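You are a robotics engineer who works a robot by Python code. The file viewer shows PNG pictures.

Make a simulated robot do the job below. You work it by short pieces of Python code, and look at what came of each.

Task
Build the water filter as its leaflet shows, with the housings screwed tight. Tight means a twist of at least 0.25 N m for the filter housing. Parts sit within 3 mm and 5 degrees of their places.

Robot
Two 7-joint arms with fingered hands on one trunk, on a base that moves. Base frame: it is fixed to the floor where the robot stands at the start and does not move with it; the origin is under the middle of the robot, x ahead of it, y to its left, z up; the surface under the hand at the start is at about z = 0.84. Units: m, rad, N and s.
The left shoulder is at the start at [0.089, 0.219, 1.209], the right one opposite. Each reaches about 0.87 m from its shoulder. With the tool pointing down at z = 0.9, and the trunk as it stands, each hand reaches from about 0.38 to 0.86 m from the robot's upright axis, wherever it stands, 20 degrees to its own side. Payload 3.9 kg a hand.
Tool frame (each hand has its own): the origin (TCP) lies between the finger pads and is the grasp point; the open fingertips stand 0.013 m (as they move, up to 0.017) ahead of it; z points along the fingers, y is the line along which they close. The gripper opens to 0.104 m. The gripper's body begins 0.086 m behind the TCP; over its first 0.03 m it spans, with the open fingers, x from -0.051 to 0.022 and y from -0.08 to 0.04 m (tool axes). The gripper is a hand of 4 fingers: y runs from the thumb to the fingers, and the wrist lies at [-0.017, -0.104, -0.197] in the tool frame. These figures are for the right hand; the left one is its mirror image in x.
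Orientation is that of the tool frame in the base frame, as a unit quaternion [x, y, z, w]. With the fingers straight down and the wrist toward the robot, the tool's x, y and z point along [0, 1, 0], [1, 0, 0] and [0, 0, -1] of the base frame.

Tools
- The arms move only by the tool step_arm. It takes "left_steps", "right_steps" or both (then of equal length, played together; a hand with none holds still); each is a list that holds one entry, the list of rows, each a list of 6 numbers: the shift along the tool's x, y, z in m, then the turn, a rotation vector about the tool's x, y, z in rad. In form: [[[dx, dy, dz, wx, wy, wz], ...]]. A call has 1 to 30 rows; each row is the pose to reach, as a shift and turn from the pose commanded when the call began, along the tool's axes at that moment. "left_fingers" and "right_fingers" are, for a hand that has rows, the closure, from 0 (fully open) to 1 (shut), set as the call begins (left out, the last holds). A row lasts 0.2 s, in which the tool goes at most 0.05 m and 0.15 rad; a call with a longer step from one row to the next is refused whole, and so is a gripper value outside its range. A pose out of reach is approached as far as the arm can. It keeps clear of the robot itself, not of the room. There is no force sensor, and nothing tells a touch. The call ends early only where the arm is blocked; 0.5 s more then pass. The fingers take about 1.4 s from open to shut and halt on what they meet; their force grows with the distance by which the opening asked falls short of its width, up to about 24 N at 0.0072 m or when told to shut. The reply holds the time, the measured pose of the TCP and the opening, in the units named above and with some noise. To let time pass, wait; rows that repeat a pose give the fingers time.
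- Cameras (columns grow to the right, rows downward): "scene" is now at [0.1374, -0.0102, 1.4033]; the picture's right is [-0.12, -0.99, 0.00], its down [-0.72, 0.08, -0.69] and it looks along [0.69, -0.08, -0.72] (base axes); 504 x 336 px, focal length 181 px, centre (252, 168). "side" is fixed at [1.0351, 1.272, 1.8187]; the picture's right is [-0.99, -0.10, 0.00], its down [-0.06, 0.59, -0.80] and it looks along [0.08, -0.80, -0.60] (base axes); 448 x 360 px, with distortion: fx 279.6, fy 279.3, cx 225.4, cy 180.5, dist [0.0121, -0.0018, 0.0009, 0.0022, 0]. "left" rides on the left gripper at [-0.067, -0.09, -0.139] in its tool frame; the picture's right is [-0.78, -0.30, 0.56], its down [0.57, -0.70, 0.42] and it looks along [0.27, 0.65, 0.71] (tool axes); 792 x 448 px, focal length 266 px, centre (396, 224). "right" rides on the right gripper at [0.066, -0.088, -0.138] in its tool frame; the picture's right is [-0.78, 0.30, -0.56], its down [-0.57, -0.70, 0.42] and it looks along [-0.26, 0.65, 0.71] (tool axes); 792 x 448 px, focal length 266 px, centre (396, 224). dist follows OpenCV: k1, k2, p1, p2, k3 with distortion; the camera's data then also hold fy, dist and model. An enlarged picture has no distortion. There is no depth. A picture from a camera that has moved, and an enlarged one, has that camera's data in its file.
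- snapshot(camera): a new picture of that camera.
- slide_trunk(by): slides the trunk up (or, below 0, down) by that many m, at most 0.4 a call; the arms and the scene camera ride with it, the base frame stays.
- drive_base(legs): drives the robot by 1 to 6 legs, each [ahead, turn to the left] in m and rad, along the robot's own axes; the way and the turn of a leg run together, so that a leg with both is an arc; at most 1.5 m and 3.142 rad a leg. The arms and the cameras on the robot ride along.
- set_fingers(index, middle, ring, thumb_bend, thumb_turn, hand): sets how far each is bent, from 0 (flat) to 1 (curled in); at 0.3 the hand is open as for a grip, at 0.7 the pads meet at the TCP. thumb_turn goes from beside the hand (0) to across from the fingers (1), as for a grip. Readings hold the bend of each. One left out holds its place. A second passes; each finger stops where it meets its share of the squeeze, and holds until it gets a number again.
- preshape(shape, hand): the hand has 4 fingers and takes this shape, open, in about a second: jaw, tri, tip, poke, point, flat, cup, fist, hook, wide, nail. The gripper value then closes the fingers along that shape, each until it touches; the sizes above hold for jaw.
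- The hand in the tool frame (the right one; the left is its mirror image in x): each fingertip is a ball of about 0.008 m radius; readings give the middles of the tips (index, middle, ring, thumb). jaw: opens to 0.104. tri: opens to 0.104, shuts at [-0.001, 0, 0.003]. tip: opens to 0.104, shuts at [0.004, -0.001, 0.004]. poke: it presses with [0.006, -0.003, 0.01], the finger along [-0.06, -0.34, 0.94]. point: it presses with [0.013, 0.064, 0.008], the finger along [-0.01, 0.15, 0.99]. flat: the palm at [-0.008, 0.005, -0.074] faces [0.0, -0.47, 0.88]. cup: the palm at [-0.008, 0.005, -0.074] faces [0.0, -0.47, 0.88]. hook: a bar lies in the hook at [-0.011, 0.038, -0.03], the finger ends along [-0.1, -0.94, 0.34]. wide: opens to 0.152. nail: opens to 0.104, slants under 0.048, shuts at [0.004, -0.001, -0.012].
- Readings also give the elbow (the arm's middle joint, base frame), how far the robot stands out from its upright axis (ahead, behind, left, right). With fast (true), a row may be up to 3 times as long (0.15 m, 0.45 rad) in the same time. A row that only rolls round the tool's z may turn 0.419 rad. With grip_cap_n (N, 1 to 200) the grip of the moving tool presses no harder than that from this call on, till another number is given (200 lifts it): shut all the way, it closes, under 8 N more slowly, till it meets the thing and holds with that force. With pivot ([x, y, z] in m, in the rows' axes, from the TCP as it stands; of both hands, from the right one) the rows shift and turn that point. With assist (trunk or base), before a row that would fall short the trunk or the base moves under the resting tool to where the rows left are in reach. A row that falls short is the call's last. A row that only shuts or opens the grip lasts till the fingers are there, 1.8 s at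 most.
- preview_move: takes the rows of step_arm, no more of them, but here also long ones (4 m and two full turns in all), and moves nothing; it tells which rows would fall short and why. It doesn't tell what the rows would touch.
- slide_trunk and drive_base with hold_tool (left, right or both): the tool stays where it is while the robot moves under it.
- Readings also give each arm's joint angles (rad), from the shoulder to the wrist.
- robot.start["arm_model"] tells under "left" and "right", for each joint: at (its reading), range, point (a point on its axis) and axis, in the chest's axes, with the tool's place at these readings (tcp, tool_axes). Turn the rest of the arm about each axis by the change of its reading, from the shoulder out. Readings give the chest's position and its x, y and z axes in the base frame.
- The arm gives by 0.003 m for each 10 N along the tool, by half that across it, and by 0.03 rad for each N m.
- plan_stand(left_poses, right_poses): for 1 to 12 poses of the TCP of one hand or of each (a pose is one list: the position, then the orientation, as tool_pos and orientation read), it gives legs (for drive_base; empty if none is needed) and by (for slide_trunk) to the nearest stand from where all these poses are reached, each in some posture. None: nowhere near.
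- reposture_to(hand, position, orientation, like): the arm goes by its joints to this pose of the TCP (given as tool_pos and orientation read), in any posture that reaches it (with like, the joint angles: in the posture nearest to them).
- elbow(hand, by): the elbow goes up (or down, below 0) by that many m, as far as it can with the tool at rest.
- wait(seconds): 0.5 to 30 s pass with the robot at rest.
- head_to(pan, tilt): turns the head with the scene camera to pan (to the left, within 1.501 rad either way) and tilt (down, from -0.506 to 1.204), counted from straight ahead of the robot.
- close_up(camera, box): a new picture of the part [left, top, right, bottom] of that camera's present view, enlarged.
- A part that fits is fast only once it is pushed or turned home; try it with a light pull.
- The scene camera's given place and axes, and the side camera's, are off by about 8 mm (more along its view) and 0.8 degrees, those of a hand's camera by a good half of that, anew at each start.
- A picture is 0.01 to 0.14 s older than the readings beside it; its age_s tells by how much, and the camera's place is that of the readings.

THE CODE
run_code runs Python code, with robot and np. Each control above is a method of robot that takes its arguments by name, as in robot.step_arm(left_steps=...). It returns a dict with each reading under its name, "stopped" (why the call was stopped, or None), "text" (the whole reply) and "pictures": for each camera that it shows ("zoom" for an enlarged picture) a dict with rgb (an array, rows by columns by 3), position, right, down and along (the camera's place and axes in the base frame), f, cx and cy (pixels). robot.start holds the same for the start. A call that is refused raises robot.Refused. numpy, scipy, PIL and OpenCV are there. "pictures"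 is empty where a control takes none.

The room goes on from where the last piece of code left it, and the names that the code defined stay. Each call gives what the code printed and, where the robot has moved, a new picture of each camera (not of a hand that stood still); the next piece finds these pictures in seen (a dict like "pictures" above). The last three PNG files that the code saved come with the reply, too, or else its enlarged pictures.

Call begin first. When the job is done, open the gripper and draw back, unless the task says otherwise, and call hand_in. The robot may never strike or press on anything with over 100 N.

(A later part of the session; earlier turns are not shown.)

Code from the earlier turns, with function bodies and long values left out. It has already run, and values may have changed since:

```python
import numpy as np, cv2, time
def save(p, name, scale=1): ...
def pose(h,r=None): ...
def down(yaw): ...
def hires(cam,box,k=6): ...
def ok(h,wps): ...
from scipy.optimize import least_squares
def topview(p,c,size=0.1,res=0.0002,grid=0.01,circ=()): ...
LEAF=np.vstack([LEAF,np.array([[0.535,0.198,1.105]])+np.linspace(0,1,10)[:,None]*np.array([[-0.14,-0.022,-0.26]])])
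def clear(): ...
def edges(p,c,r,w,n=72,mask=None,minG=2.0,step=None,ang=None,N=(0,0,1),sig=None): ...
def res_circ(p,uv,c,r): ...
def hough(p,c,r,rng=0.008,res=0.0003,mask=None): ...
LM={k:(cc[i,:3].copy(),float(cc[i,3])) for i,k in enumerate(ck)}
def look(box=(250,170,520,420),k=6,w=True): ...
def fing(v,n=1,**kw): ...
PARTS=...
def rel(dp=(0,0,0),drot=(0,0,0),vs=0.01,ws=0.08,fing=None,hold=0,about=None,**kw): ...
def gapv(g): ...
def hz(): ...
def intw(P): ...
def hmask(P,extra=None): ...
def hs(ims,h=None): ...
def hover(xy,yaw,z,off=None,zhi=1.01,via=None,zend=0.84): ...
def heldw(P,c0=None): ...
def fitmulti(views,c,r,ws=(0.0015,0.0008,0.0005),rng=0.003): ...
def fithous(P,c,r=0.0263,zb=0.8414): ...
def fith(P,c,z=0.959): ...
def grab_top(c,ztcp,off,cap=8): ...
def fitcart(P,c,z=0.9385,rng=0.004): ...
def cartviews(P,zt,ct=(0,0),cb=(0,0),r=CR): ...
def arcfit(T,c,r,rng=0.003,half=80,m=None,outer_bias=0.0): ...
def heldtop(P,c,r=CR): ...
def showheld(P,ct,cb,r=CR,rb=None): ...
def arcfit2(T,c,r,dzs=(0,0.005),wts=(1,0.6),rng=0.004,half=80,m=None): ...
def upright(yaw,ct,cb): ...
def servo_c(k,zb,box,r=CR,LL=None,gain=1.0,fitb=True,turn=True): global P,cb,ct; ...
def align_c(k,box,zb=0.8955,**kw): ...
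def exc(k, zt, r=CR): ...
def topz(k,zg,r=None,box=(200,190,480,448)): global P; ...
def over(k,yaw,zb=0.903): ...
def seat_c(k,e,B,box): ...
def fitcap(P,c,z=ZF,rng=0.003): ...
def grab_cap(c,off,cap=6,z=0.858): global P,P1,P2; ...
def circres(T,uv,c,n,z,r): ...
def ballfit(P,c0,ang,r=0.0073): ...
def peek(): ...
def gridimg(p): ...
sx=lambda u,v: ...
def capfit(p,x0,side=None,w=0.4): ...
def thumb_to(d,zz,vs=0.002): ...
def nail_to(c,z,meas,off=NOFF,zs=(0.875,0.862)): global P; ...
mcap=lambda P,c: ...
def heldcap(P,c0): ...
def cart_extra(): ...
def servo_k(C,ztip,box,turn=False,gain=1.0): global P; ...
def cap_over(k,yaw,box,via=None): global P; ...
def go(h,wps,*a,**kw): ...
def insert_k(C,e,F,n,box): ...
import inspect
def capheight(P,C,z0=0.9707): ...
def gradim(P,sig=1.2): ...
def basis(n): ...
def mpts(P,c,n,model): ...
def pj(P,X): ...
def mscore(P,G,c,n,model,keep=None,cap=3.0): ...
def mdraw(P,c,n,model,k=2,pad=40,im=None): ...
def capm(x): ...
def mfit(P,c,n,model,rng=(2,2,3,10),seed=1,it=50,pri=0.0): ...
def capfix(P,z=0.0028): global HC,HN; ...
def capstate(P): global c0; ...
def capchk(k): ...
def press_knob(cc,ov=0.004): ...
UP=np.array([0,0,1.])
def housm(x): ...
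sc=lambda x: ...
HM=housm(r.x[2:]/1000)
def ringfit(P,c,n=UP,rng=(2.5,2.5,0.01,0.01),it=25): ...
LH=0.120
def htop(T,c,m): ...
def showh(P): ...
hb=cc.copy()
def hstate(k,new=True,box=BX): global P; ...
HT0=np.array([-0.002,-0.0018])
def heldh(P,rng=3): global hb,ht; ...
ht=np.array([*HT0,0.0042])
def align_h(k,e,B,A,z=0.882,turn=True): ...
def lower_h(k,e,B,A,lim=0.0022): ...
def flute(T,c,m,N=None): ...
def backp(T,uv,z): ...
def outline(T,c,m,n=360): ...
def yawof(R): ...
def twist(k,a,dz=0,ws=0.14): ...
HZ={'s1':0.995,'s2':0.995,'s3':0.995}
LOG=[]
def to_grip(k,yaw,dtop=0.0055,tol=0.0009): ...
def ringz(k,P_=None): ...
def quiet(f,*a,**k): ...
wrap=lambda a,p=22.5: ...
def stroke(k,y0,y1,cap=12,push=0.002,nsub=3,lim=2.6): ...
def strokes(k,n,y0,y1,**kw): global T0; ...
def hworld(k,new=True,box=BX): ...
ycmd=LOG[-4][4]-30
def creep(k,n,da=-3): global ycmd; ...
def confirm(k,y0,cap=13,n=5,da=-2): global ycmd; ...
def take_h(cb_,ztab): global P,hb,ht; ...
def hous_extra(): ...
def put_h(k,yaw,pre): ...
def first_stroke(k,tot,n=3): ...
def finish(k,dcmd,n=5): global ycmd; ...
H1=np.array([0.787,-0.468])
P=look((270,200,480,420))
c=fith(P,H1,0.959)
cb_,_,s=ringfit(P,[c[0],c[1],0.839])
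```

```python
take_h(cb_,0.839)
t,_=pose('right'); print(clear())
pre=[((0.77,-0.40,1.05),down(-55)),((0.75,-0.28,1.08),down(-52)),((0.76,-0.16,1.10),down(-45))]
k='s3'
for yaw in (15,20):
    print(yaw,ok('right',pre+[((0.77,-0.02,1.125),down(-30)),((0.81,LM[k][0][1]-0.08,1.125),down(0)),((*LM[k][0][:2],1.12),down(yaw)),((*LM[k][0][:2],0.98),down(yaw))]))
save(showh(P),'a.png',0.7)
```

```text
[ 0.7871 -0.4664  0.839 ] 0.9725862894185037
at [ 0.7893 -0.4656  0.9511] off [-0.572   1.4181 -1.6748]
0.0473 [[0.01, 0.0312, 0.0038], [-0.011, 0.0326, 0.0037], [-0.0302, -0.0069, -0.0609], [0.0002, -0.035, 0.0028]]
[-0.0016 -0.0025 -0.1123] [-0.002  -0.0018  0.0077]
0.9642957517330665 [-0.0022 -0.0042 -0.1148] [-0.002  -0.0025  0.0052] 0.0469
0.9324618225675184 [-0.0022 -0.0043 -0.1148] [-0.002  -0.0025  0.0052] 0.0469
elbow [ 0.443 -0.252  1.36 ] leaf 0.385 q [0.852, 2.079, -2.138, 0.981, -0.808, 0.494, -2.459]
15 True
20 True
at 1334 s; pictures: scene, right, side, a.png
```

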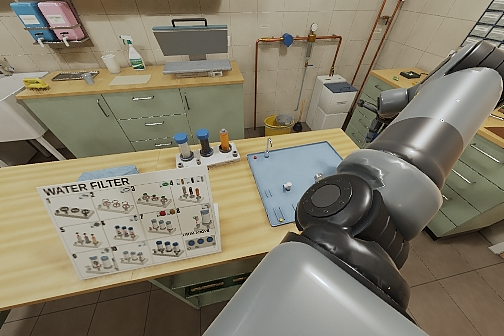

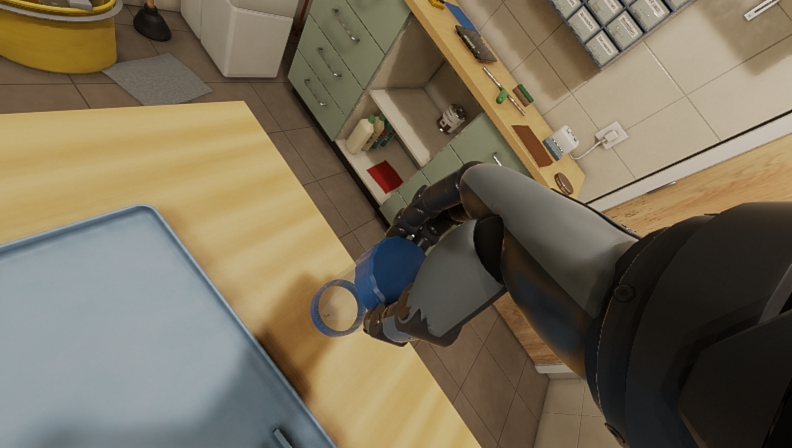

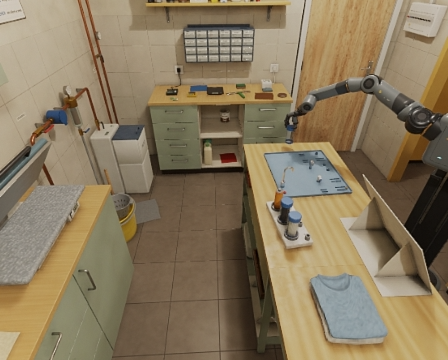

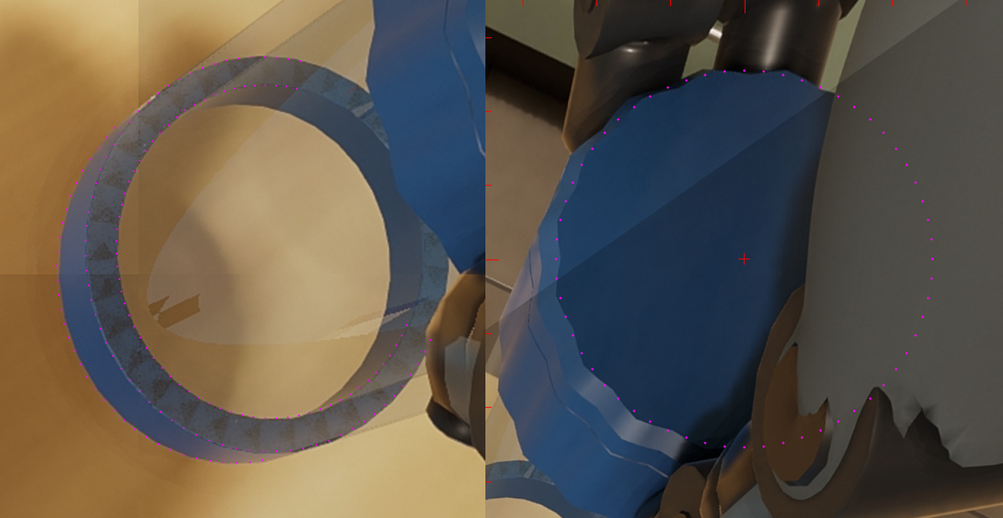

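```python
e,B,A=put_h('s3',18,pre)
save(showh(P),'a.png',0.7)
```

```text
elbow [ 0.556 -0.106  1.265] leaf 0.296 q [0.948, 1.34, -0.63, 1.08, -1.97, 1.185, -2.728]
top [-0.002  -0.0028  0.0048] bot [-0.0026 -0.0017 -0.1151] 0.94 err mm [-0.98 -1.11] bot z 1.0061 tilt [ 0.35 -0.44] inl 0.93 gap 0.0468
top [-0.002  -0.0017  0.0077] bot [-0.004  -0.0013 -0.1123] 0.95 err mm [-2.13  0.26] bot z 0.9939 tilt [ 0.91 -0.02] inl 0.94 gap 0.0471
top [-0.002  -0.0029  0.005 ] bot [-0.0028 -0.0012 -0.115 ] 0.97 err mm [1.28 0.81] bot z 0.9729 tilt [ 0.48 -0.71] inl 0.92 gap 0.0469
top [-0.002  -0.0028  0.0051] bot [-0.0026 -0.0013 -0.1149] 0.90 err mm [0.05 0.94] bot z 0.8871 tilt [ 0.39 -0.68] inl 0.95 gap 0.0469
elbow [ 0.553 -0.105  1.224] leaf 0.249 q [0.796, 1.258, -0.691, 1.054, -2.009, 0.967, -2.667]
top [-0.002  -0.0027  0.0054] bot [-0.0029 -0.0012 -0.1146] 0.89 err mm [ 0.49 -1.56] bot z 0.8828 tilt [0.   0.32] inl 0.96 gap 0.0469
top [-0.002  -0.0017  0.0078] bot [-0.0029 -0.0002 -0.1122] 0.92 err mm [-0.59  0.6 ] bot z 0.8846 tilt [0.09 0.29] inl 0.97 gap 0.0473
top [-0.002  -0.0017  0.0078] bot [-0.003   0.     -0.1122] 0.92 err mm [-0.38  0.92] bot z 0.8825 tilt [0.17 0.2 ] inl 0.95 gap 0.0473
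top [-0.0021 -0.0019  0.0084] bot [-0.0033  0.0022 -0.1116] 0.91 err mm [-1.04  1.99] bot z 0.8823 tilt [ 0.62 -0.81] inl 0.96 gap 0.0473
at 1353 s; pictures: scene, right, side, a.png
```

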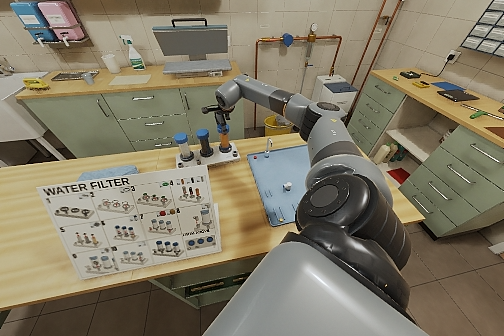

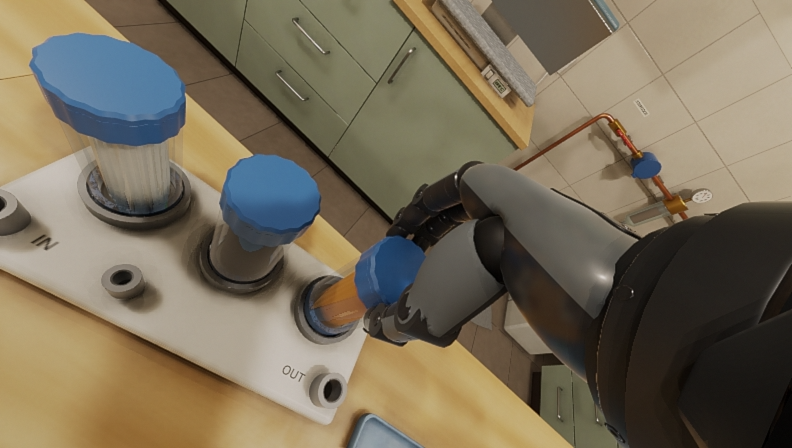

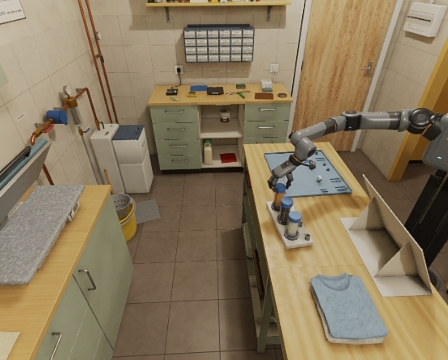

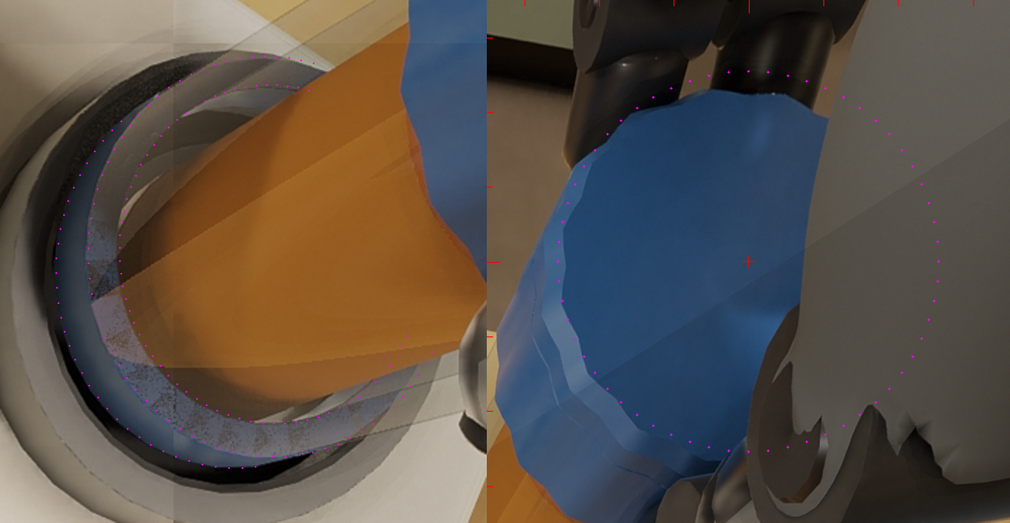

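```python
T=intw(P); m=hmask(P)
for z in (0.004,0.005,0.006):
    c1=htop(T,hough(T,[-0.002,-0.003,z],0.0254,0.003)[0],m); print(c1,flute(T,c1,m,16))
def heldh(P,rng=3):
    global ht,hb
    T=intw(P); m=hmask(P); c=ht.copy()
    for i in range(2):
        uv=edges(T,c,0.0254,0.001,mask=m,sig=0.0008,n=120)
        c=least_squares(lambda x:np.r_[res_circ(T,uv,x,0.0254)*1000,(x[0]-HT0[0])*1000*4,(x[1]-HT0[1])*1000*0.5],c,loss='cauchy',f_scale=0.7,x_scale=0.001).x
    ht=c; n=ht-hb; n/=np.linalg.norm(n); hb,_,s=mfit(T,np.array([hb[0],hb[1],ht[2]-LH]),n,HM,rng=(rng,rng,0.01,0.01),it=18); return s
ht=htop(T,hough(T,[-0.002,-0.003,0.005],0.0254,0.003)[0],m); e,B,A=hstate('s3',False)
save(showh(P),'a.png',0.7)
```

```text
[-0.0007 -0.0039  0.004 ] [(16, np.float64(0.413), np.float64(9.72), np.float64(0.108))]
[-0.0014 -0.0036  0.005 ] [(16, np.float64(0.407), np.float64(9.76), np.float64(0.117))]
[-0.0028 -0.0002  0.006 ] [(16, np.float64(0.248), np.float64(7.49), np.float64(0.214))]
top [-0.002  -0.0034  0.0057] bot [-0.0027  0.0021 -0.1143] 0.92 err mm [-0.38  2.06] bot z 0.8797 tilt [ 0.58 -1.51] inl 0.96 gap 0.0473
at 1353 s; pictures: a.png
```

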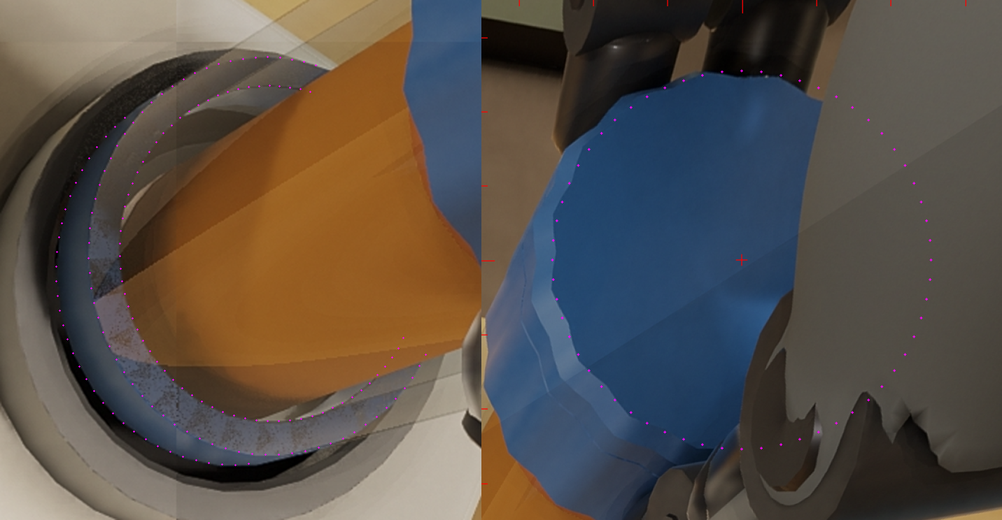

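```python
rel([0,0,0.004]); e,B,A=hstate('s3'); im0=showh(P)
e,B,A=align_h('s3',e,B,A,z=0.8825)
save(np.vstack([hs([im0],500)[:,:940],hs([showh(P)],500)[:,:940]]),'a.png')
```

```text
top [-0.002  -0.0034  0.0057] bot [-0.0025  0.0021 -0.1143] 0.93 err mm [0.46 1.13] bot z 0.8835 tilt [ 0.51 -1.55] inl 0.95 gap 0.0473
top [-0.002  -0.0034  0.0057] bot [-0.0026  0.0023 -0.1143] 0.93 err mm [0.23 0.68] bot z 0.8823 tilt [ 0.12 -0.61] inl 0.97 gap 0.0473
top [-0.002  -0.0034  0.0057] bot [-0.0026  0.0024 -0.1143] 0.93 err mm [-0.58  0.79] bot z 0.8828 tilt [ 0.18 -0.1 ] inl 0.97 gap 0.0473
top [-0.002  -0.0038  0.0055] bot [-0.0032  0.0014 -0.1145] 0.89 err mm [-0.32 -1.25] bot z 0.8821 tilt [0.35 0.28] inl 0.97 gap 0.0475
top [-0.002  -0.0038  0.0055] bot [-0.0031  0.0012 -0.1145] 0.91 err mm [ 0.08 -0.05] bot z 0.8826 tilt [0.3 0.3] inl 0.96 gap 0.0475
at 1358 s; pictures: scene, side, a.png
```

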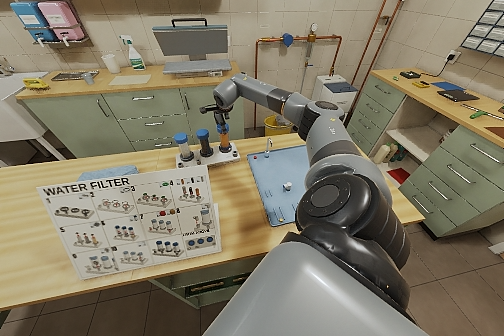

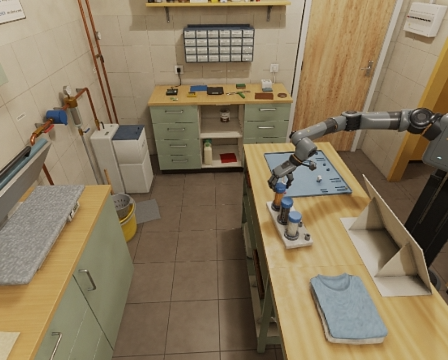

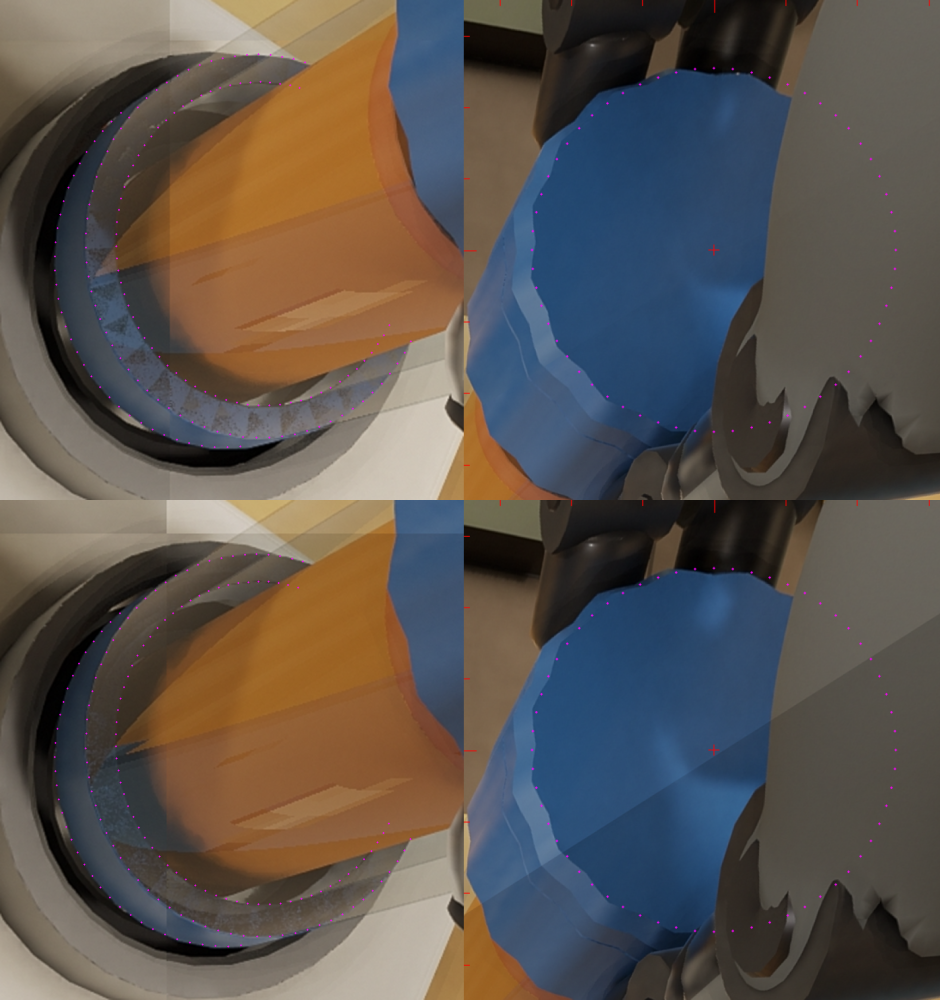

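```python
e,B,A,zc=lower_h('s3',e,B,A)
assert abs(B[2]-0.8751)<0.0012
rel([0,0,max(0,B[2]-zc-0.0022)])
HOUSED=['s1','s2','s3']; HZ['s3']=B[2]+LH
first_stroke('s3',57)
save(P['rgb'],'a.png',0.5)
```

```text
top [-0.002  -0.0033  0.0051] bot [-0.0022  0.0009 -0.1149] 0.91 err mm [ 0.86 -1.11] bot z 0.8783 tilt [-0.19  0.56] inl 0.96 gap 0.048
   cmd 0.8786
top [-0.002  -0.0035  0.0052] bot [-0.0027  0.0017 -0.1148] 0.92 err mm [ 0.44 -0.07] bot z 0.8762 tilt [0.21 0.08] inl 0.95 gap 0.0478
   cmd 0.8766
top [-0.002  -0.0039  0.0049] bot [-0.0029  0.0017 -0.1151] 0.91 err mm [-0.05  0.14] bot z 0.8750 tilt [ 0.24 -0.06] inl 0.95 gap 0.0472
   cmd 0.8746
top [-0.002  -0.004   0.0052] bot [-0.003   0.0016 -0.1148] 0.91 err mm [-0.05  0.17] bot z 0.8750 tilt [ 0.25 -0.07] inl 0.97 gap 0.0471
   cmd 0.8726
s3 top 0.9951 off [0.  0.1] phase 6.26 (amp 0.42 res 0.03) | yaw 18.28 in-hand 10.48  top-tcp 5.9 inl 0.97 gap 0.0475
s3 top 0.9952 off [0.  0.4] phase 10.05 (amp 0.43 res 0.03) | yaw -0.66 in-hand 10.71  top-tcp 5.9 inl 0.96 gap 0.0481
s3 top 0.9954 off [0.  0.6] phase -9.36 (amp 0.42 res 0.04) | yaw -19.92 in-hand 10.56  top-tcp 6.4 inl 0.93 gap 0.0479
s3 top 0.9946 off [0.2 0. ] phase -5.87 (amp 0.43 res 0.03) | yaw -38.83 in-hand 10.46  top-tcp 5.7 inl 0.91 gap 0.0483
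57.129999999999995 elbow [0.56  0.003 1.228] leaf 0.189 q [1.105, 0.963, -0.857, 0.728, -2.466, 1.506, -1.724]
s3 top 0.9943 off [0.3 0.1] phase -5.75 (amp 0.41 res 0.05) | yaw -38.87 in-hand 10.62  top-tcp 6.1 inl 0.84 gap 0.0669
at 1371 s; pictures: scene, right, side, a.png
```

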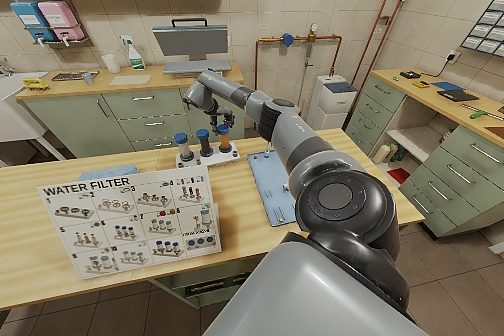

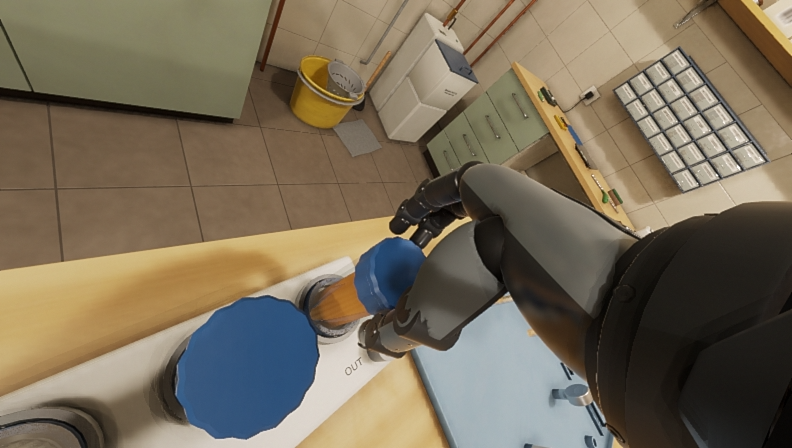

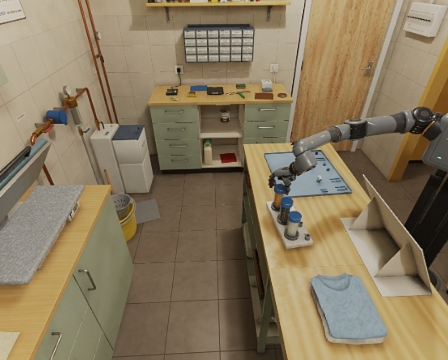

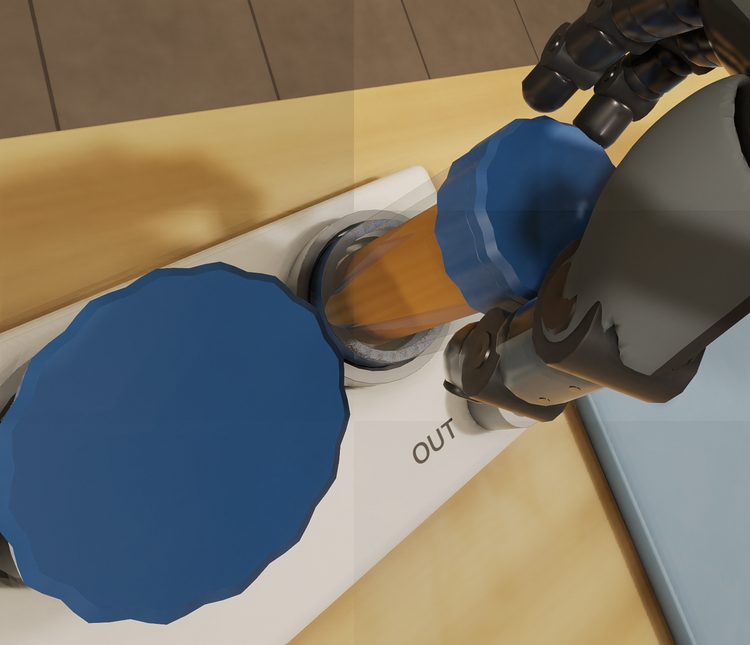

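```python
strokes('s3',7,20,-35,nsub=2)
```

```text
s3 turned 113 top 0.9948 lag [0.4, -1.0] inl 0.85 ring 0.8742 t 46
s3 turned 167 top 0.9944 lag [0.8, 1.1] inl 0.91 ring 0.8736 t 104
s3 turned 223 top 0.9942 lag [-0.3, -0.8] inl 0.88 ring 0.8734 t 153
s3 turned 279 top 0.9939 lag [-0.3, -0.6] inl 0.92 ring 0.8731 t 203
s3 turned 334 top 0.9935 lag [1.0, 0.3] inl 0.86 ring 0.8731 t 252
s3 turned 389 top 0.9933 lag [0.5, -0.6] inl 0.86 ring 0.8725 t 304
s3 turned 444 top 0.9929 lag [0.7, -0.0] inl 0.93 ring 0.8724 t 352
at 1455 s; pictures: scene, right, side, a.png
```

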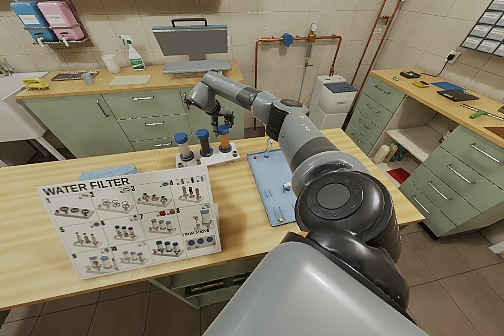

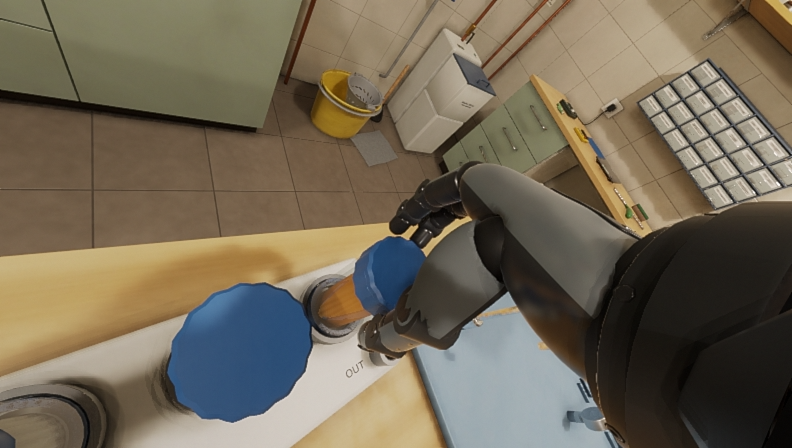

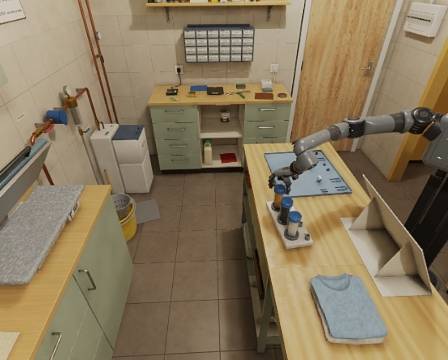

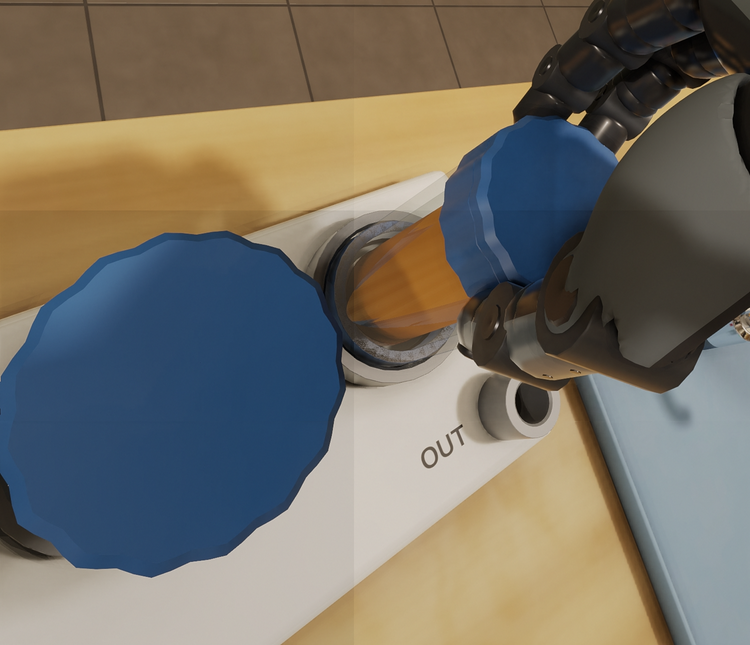

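```python
strokes('s3',7,20,-35,nsub=2)
```

```text
s3 turned 501 top 0.9928 lag [-0.6, -1.0] inl 0.91 ring 0.8717 t 46
s3 turned 556 top 0.9925 lag [0.2, -0.6] inl 0.92 ring 0.8713 t 88
s3 turned 612 top 0.9920 lag [-0.4, -1.1] inl 0.92 ring 0.8710 t 135
s3 turned 668 top 0.9917 lag [0.5, -0.9] inl 0.94 ring 0.8706 t 179
s3 turned 724 top 0.9915 lag [0.7, -1.0] inl 0.91 ring 0.8705 t 226
s3 turned 779 top 0.9911 lag [-0.1, -0.6] inl 0.92 ring 0.8703 t 273
s3 turned 834 top 0.9909 lag [1.5, -0.3] inl 0.92 ring 0.8700 t 325
at 1535 s; pictures: scene, side, a.png
```

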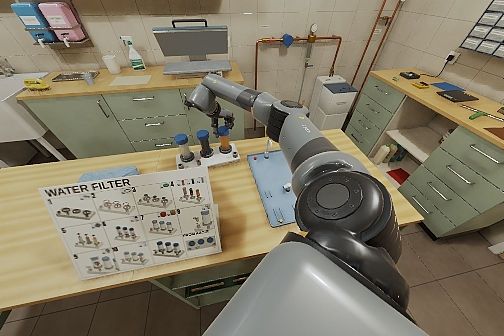

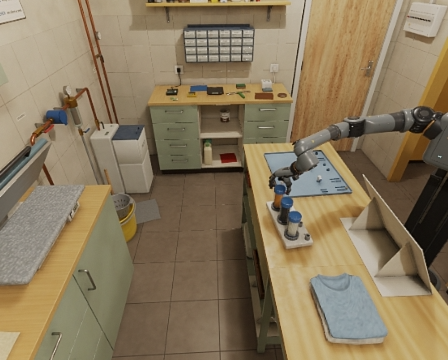

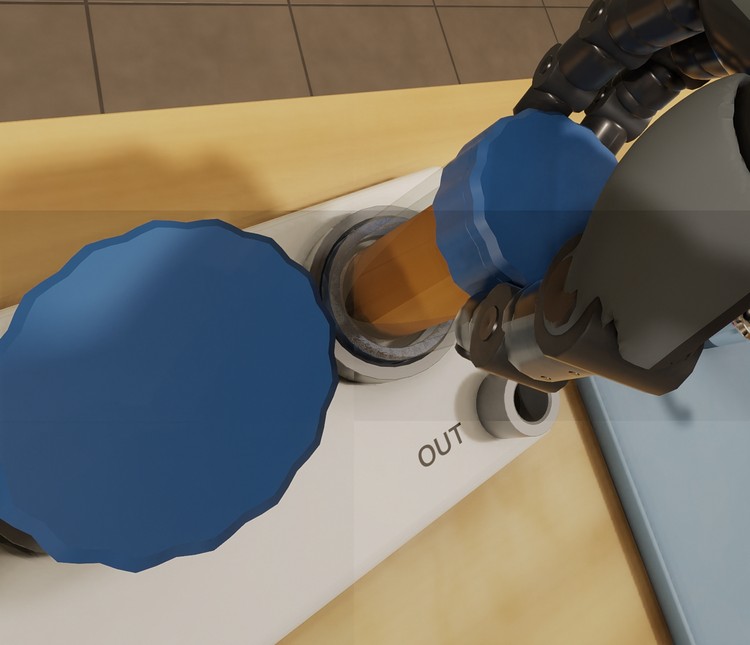

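```python
strokes('s3',5,20,-35,nsub=4)
```

```text
s3 turned 889 top 0.9906 lag [0.7, 0.9, 1.0, 0.2] inl 0.92 ring 0.8696 t 66
s3 turned 943 top 0.9902 lag [0.9, 1.1, 0.5, 0.8] inl 0.93 ring 0.8693 t 138
s3 turned 998 top 0.9899 lag [1.3, 0.7, -0.1, 0.4] inl 0.97 ring 0.8690 t 214
s3 turned 1051 top 0.9896 lag [1.9, 0.9, 0.7, 1.1] inl 0.92 ring 0.8686 t 289
s3 turned 1075 top 0.9891 lag [2.6, 3.5] inl 0.98 ring 0.8687 t 341
STOP
at 1595 s; pictures: scene, right, side, a.png
```

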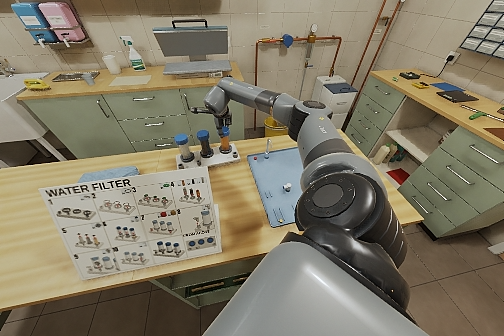

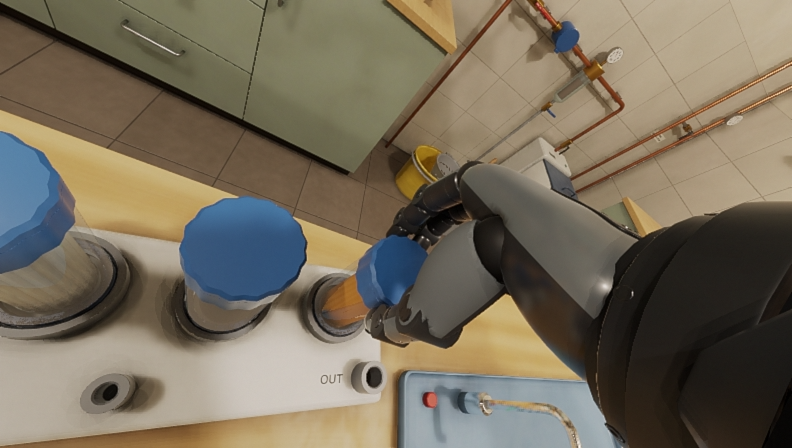

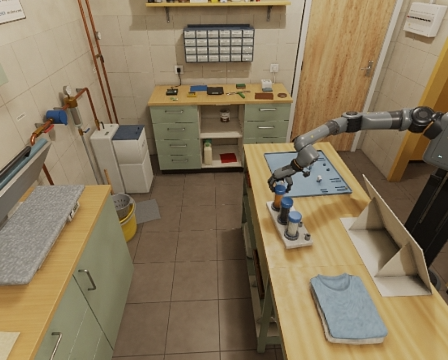

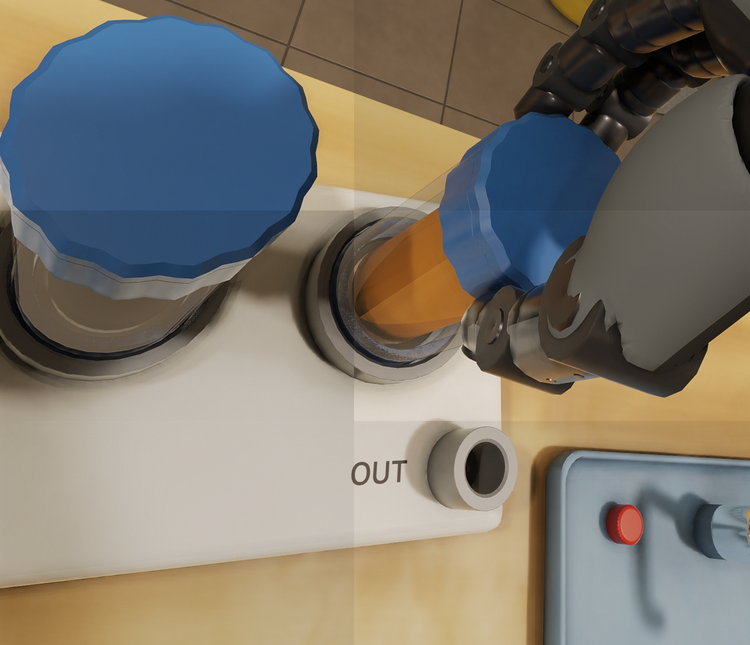

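```python
finish('s3',LOG[-3][4]-27.5,n=3)
confirm('s3',10,n=6)
save(P['rgb'],'a.png',0.5)
```

```text
cmd -10.61 yaw -10.34 read -10.30 defl 0.27 | housing moved -2.92 total 1077.9 in-hand 0.27 | top 0.9897 off [0.  0.7] inl 0.98 gap 0.0477
cmd -13.61 yaw -13.30 read -13.32 defl 0.31 | housing moved -2.70 total 1080.6 in-hand 0.53 | top 0.9896 off [0.  0.7] inl 0.98 gap 0.0477
cmd -16.61 yaw -16.05 read -16.01 defl 0.55 | housing moved -2.49 total 1083.1 in-hand 0.79 | top 0.9896 off [0.  0.6] inl 0.95 gap 0.0477
spring-back 0.64 deg = 0.37 N m
yaw free 9.99 shut 9.98
cmd 7.99 yaw 8.25 read 8.28 defl 0.26 | housing moved -0.02 total 1083.1 in-hand 22.21 | top 0.9896 off [-0.   0.5] inl 0.96 gap 0.0468
cmd 5.99 yaw 6.36 read 6.48 defl 0.37 | housing moved -0.07 total 1083.2 in-hand 1.53 | top 0.9895 off [-0.   0.5] inl 0.97 gap 0.0471
cmd 3.99 yaw 4.60 read 4.54 defl 0.61 | housing moved -0.64 total 1083.8 in-hand 2.65 | top 0.9894 off [-0.   0.5] inl 0.97 gap 0.0473
cmd 1.99 yaw 2.86 read 2.92 defl 0.87 | housing moved -1.98 total 1085.8 in-hand 2.41 | top 0.9894 off [0.  0.4] inl 0.97 gap 0.0473
cmd -0.01 yaw 0.76 read 0.81 defl 0.77 | housing moved -1.54 total 1087.4 in-hand 2.97 | top 0.9894 off [0.  0.3] inl 0.96 gap 0.0472
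cmd -2.01 yaw -1.52 read -1.46 defl 0.49 | housing moved -1.09 total 1088.5 in-hand 4.16 | top 0.9896 off [-0.   0.6] inl 0.96 gap 0.0469
spring-back 0.69 deg = 0.40 N m; housing moved on release 0.10; top 0.9894
at 1615 s; pictures: scene, right, side, a.png
```

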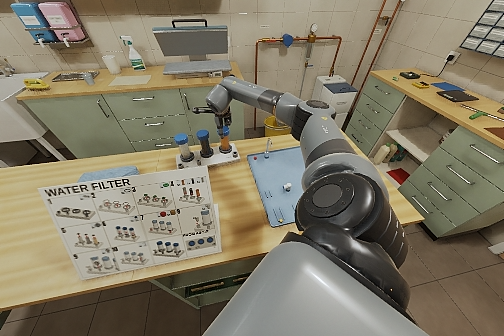

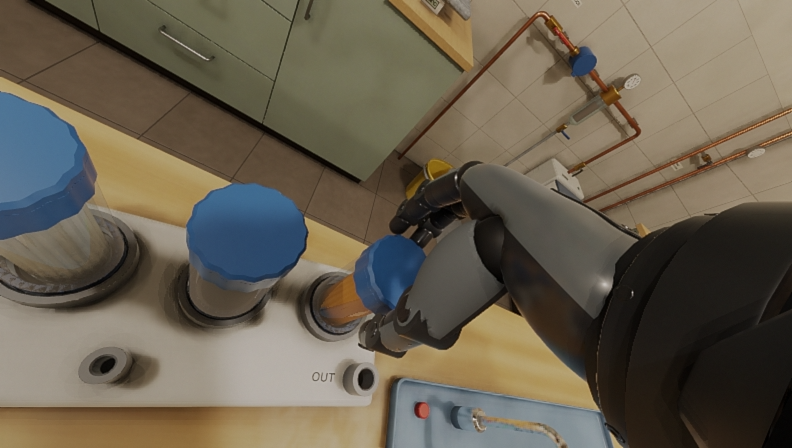

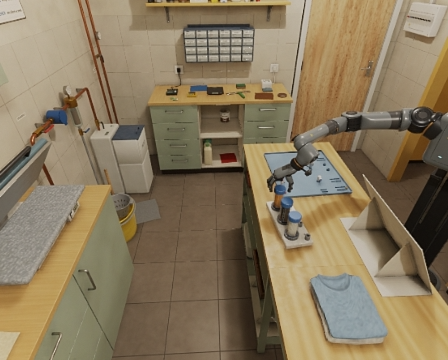

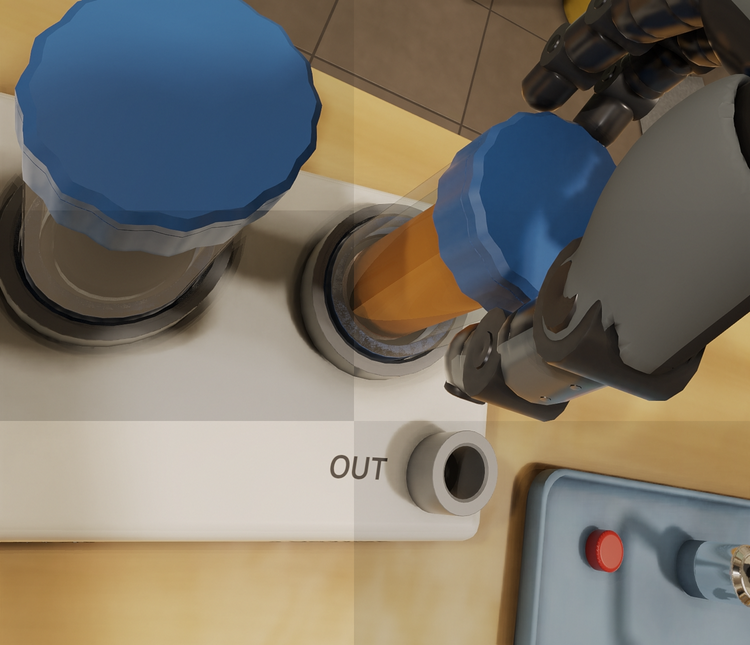

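```python
confirm('s3',8,cap=15,n=5,da=-1.8)
save(P['rgb'],'a.png',0.4)
```

```text
yaw free 8.30 shut 8.30
cmd 6.50 yaw 6.75 read 6.81 defl 0.25 | housing moved -0.04 total 1088.5 in-hand 18.24 | top 0.9895 off [0.  0.3] inl 0.97 gap 0.0469
cmd 4.70 yaw 5.20 read 5.11 defl 0.50 | housing moved 0.01 total 1088.5 in-hand 19.80 | top 0.9894 off [0.  0.3] inl 0.98 gap 0.0466
cmd 2.90 yaw 3.69 read 3.65 defl 0.79 | housing moved -0.02 total 1088.5 in-hand 21.29 | top 0.9894 off [-0.   0.4] inl 0.98 gap 0.0463
cmd 1.10 yaw 2.08 read 2.11 defl 0.98 | housing moved -1.10 total 1089.6 in-hand 21.80 | top 0.9895 off [0.  0.5] inl 0.97 gap 0.0463
cmd -0.70 yaw 0.21 read 0.16 defl 0.91 | housing moved -1.38 total 1091.0 in-hand 22.29 | top 0.9895 off [0.  0.6] inl 0.97 gap 0.0464
spring-back 0.88 deg = 0.51 N m; housing moved on release 0.67; top 0.9895
at 1628 s; pictures: scene, side, a.png
```

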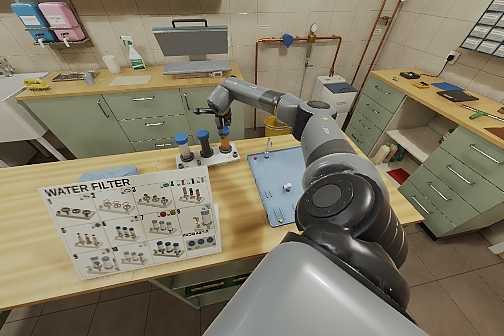

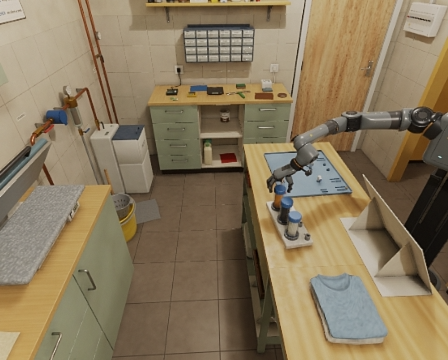

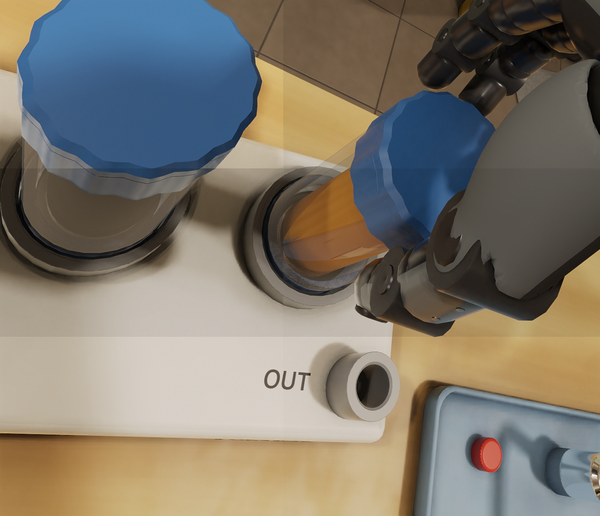

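```python
rel([0,0,1.05-pose('right')[0][2]],vs=0.015)
go('right',[((0.78,0.02,1.05),down(-25))],vs=0.03,quiet=True)
Z=hires('scene',[120,185,225,270],12); save(Z['rgb'],'a.png')
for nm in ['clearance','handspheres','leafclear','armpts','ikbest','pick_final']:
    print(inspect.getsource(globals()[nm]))
print(PARTS, LEAF)
import os; print(sorted(os.listdir('.')))
```

```text
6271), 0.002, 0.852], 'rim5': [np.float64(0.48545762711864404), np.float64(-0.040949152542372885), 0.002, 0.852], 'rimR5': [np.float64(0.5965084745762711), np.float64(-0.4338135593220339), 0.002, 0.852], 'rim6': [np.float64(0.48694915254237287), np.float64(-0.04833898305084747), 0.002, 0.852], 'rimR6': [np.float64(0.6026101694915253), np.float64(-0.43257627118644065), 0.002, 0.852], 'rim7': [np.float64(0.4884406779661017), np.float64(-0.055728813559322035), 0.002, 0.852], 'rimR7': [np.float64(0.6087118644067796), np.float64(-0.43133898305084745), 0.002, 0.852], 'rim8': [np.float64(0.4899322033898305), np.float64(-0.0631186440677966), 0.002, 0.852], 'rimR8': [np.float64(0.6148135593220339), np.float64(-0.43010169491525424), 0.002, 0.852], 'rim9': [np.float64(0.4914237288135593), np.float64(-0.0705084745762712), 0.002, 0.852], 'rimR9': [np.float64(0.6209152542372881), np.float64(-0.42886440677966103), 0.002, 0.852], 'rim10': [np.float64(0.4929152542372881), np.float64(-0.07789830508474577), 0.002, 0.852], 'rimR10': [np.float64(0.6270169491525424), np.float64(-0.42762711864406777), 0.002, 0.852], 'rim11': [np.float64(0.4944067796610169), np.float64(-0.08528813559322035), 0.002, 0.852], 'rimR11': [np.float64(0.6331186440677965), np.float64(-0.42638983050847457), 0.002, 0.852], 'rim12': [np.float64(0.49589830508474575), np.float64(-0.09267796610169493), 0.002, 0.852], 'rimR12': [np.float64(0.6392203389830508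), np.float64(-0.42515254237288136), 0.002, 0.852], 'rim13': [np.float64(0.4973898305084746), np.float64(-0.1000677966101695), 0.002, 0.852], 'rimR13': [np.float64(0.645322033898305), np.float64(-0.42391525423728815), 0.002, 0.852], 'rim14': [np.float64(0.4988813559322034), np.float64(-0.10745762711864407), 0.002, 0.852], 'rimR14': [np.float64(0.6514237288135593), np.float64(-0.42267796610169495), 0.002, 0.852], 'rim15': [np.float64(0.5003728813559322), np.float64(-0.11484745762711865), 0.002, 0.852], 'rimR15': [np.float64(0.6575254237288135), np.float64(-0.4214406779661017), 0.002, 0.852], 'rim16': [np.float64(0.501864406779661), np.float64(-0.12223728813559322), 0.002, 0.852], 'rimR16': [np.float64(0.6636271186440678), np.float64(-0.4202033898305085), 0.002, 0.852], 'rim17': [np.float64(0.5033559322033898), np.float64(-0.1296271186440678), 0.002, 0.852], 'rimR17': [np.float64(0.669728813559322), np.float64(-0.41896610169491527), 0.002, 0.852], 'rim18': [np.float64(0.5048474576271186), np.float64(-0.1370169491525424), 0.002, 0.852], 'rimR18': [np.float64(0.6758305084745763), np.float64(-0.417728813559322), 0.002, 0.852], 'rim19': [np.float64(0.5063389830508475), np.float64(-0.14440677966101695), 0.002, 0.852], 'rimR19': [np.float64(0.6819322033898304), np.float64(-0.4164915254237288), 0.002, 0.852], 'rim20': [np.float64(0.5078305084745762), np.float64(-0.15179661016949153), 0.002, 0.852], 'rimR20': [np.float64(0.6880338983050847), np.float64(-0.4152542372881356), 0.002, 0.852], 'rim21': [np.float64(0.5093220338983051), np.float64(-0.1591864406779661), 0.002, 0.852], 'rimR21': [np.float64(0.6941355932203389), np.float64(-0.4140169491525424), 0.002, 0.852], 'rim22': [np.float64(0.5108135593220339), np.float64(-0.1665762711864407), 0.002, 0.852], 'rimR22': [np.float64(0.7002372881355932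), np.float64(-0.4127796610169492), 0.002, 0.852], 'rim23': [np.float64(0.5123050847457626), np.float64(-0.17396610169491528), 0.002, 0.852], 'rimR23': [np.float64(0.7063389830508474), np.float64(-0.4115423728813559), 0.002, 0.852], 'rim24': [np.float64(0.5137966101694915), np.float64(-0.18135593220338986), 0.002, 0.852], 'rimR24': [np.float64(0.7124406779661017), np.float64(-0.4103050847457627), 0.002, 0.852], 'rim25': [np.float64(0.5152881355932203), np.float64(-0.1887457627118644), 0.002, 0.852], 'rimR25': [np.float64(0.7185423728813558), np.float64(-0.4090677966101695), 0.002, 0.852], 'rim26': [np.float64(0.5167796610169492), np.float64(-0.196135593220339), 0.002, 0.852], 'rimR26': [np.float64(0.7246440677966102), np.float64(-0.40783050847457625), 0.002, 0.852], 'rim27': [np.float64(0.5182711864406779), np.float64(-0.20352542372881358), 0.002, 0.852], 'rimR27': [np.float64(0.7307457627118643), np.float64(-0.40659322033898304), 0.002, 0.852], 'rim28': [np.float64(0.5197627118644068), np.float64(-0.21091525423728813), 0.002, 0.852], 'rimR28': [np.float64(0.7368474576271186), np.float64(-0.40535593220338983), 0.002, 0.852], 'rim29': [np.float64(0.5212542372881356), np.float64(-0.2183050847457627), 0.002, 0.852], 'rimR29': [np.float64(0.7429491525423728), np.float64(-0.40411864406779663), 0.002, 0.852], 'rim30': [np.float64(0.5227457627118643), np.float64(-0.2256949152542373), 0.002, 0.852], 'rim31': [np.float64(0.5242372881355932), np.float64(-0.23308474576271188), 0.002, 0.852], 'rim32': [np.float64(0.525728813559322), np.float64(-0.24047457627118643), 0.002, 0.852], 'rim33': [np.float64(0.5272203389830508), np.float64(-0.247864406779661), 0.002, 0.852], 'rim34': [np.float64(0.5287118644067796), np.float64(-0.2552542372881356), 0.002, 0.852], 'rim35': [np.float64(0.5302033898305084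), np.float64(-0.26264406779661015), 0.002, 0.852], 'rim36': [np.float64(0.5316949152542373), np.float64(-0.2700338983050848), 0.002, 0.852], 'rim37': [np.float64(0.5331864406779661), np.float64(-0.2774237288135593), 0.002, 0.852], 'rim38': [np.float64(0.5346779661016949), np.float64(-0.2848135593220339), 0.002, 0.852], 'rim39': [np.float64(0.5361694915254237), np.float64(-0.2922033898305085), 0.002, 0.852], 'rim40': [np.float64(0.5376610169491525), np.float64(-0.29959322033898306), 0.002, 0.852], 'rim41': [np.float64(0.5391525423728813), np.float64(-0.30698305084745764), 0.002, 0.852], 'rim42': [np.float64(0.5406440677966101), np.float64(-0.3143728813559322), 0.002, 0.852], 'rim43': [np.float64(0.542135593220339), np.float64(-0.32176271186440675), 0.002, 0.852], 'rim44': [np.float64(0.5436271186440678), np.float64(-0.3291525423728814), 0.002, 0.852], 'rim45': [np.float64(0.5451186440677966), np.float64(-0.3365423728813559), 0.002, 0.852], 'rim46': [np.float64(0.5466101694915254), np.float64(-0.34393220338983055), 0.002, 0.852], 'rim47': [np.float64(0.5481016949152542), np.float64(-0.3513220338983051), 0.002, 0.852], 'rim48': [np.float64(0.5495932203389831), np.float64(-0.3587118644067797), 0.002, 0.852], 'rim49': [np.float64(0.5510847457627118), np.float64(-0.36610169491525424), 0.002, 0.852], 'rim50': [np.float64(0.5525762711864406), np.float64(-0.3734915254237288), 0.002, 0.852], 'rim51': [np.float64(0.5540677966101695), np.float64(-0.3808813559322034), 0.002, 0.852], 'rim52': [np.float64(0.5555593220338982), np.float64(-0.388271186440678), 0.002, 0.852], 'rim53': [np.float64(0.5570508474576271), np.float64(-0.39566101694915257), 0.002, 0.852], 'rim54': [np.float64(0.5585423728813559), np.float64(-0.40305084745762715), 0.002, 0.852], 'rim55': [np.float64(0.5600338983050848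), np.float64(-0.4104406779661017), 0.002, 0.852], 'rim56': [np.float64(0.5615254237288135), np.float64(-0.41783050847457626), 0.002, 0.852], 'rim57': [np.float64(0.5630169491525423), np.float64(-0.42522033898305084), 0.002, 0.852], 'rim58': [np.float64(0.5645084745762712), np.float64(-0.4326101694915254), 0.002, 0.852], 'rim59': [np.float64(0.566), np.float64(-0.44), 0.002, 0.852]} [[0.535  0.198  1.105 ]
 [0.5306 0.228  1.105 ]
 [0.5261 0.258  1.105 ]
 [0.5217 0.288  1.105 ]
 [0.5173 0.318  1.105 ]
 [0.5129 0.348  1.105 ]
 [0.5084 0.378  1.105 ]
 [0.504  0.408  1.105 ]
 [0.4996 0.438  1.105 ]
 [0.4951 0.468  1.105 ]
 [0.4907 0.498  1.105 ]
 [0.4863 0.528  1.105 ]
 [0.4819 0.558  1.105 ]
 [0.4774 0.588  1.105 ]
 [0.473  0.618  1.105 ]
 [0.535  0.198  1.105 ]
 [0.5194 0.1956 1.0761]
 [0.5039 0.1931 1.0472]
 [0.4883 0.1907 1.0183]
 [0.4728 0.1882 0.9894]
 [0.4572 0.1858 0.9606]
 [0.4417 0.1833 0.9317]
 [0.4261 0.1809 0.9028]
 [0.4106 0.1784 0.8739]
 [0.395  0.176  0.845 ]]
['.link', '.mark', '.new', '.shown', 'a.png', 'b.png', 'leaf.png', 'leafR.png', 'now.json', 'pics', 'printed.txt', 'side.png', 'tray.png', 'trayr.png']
at 1632 s; pictures: scene, right, side, a.png
```

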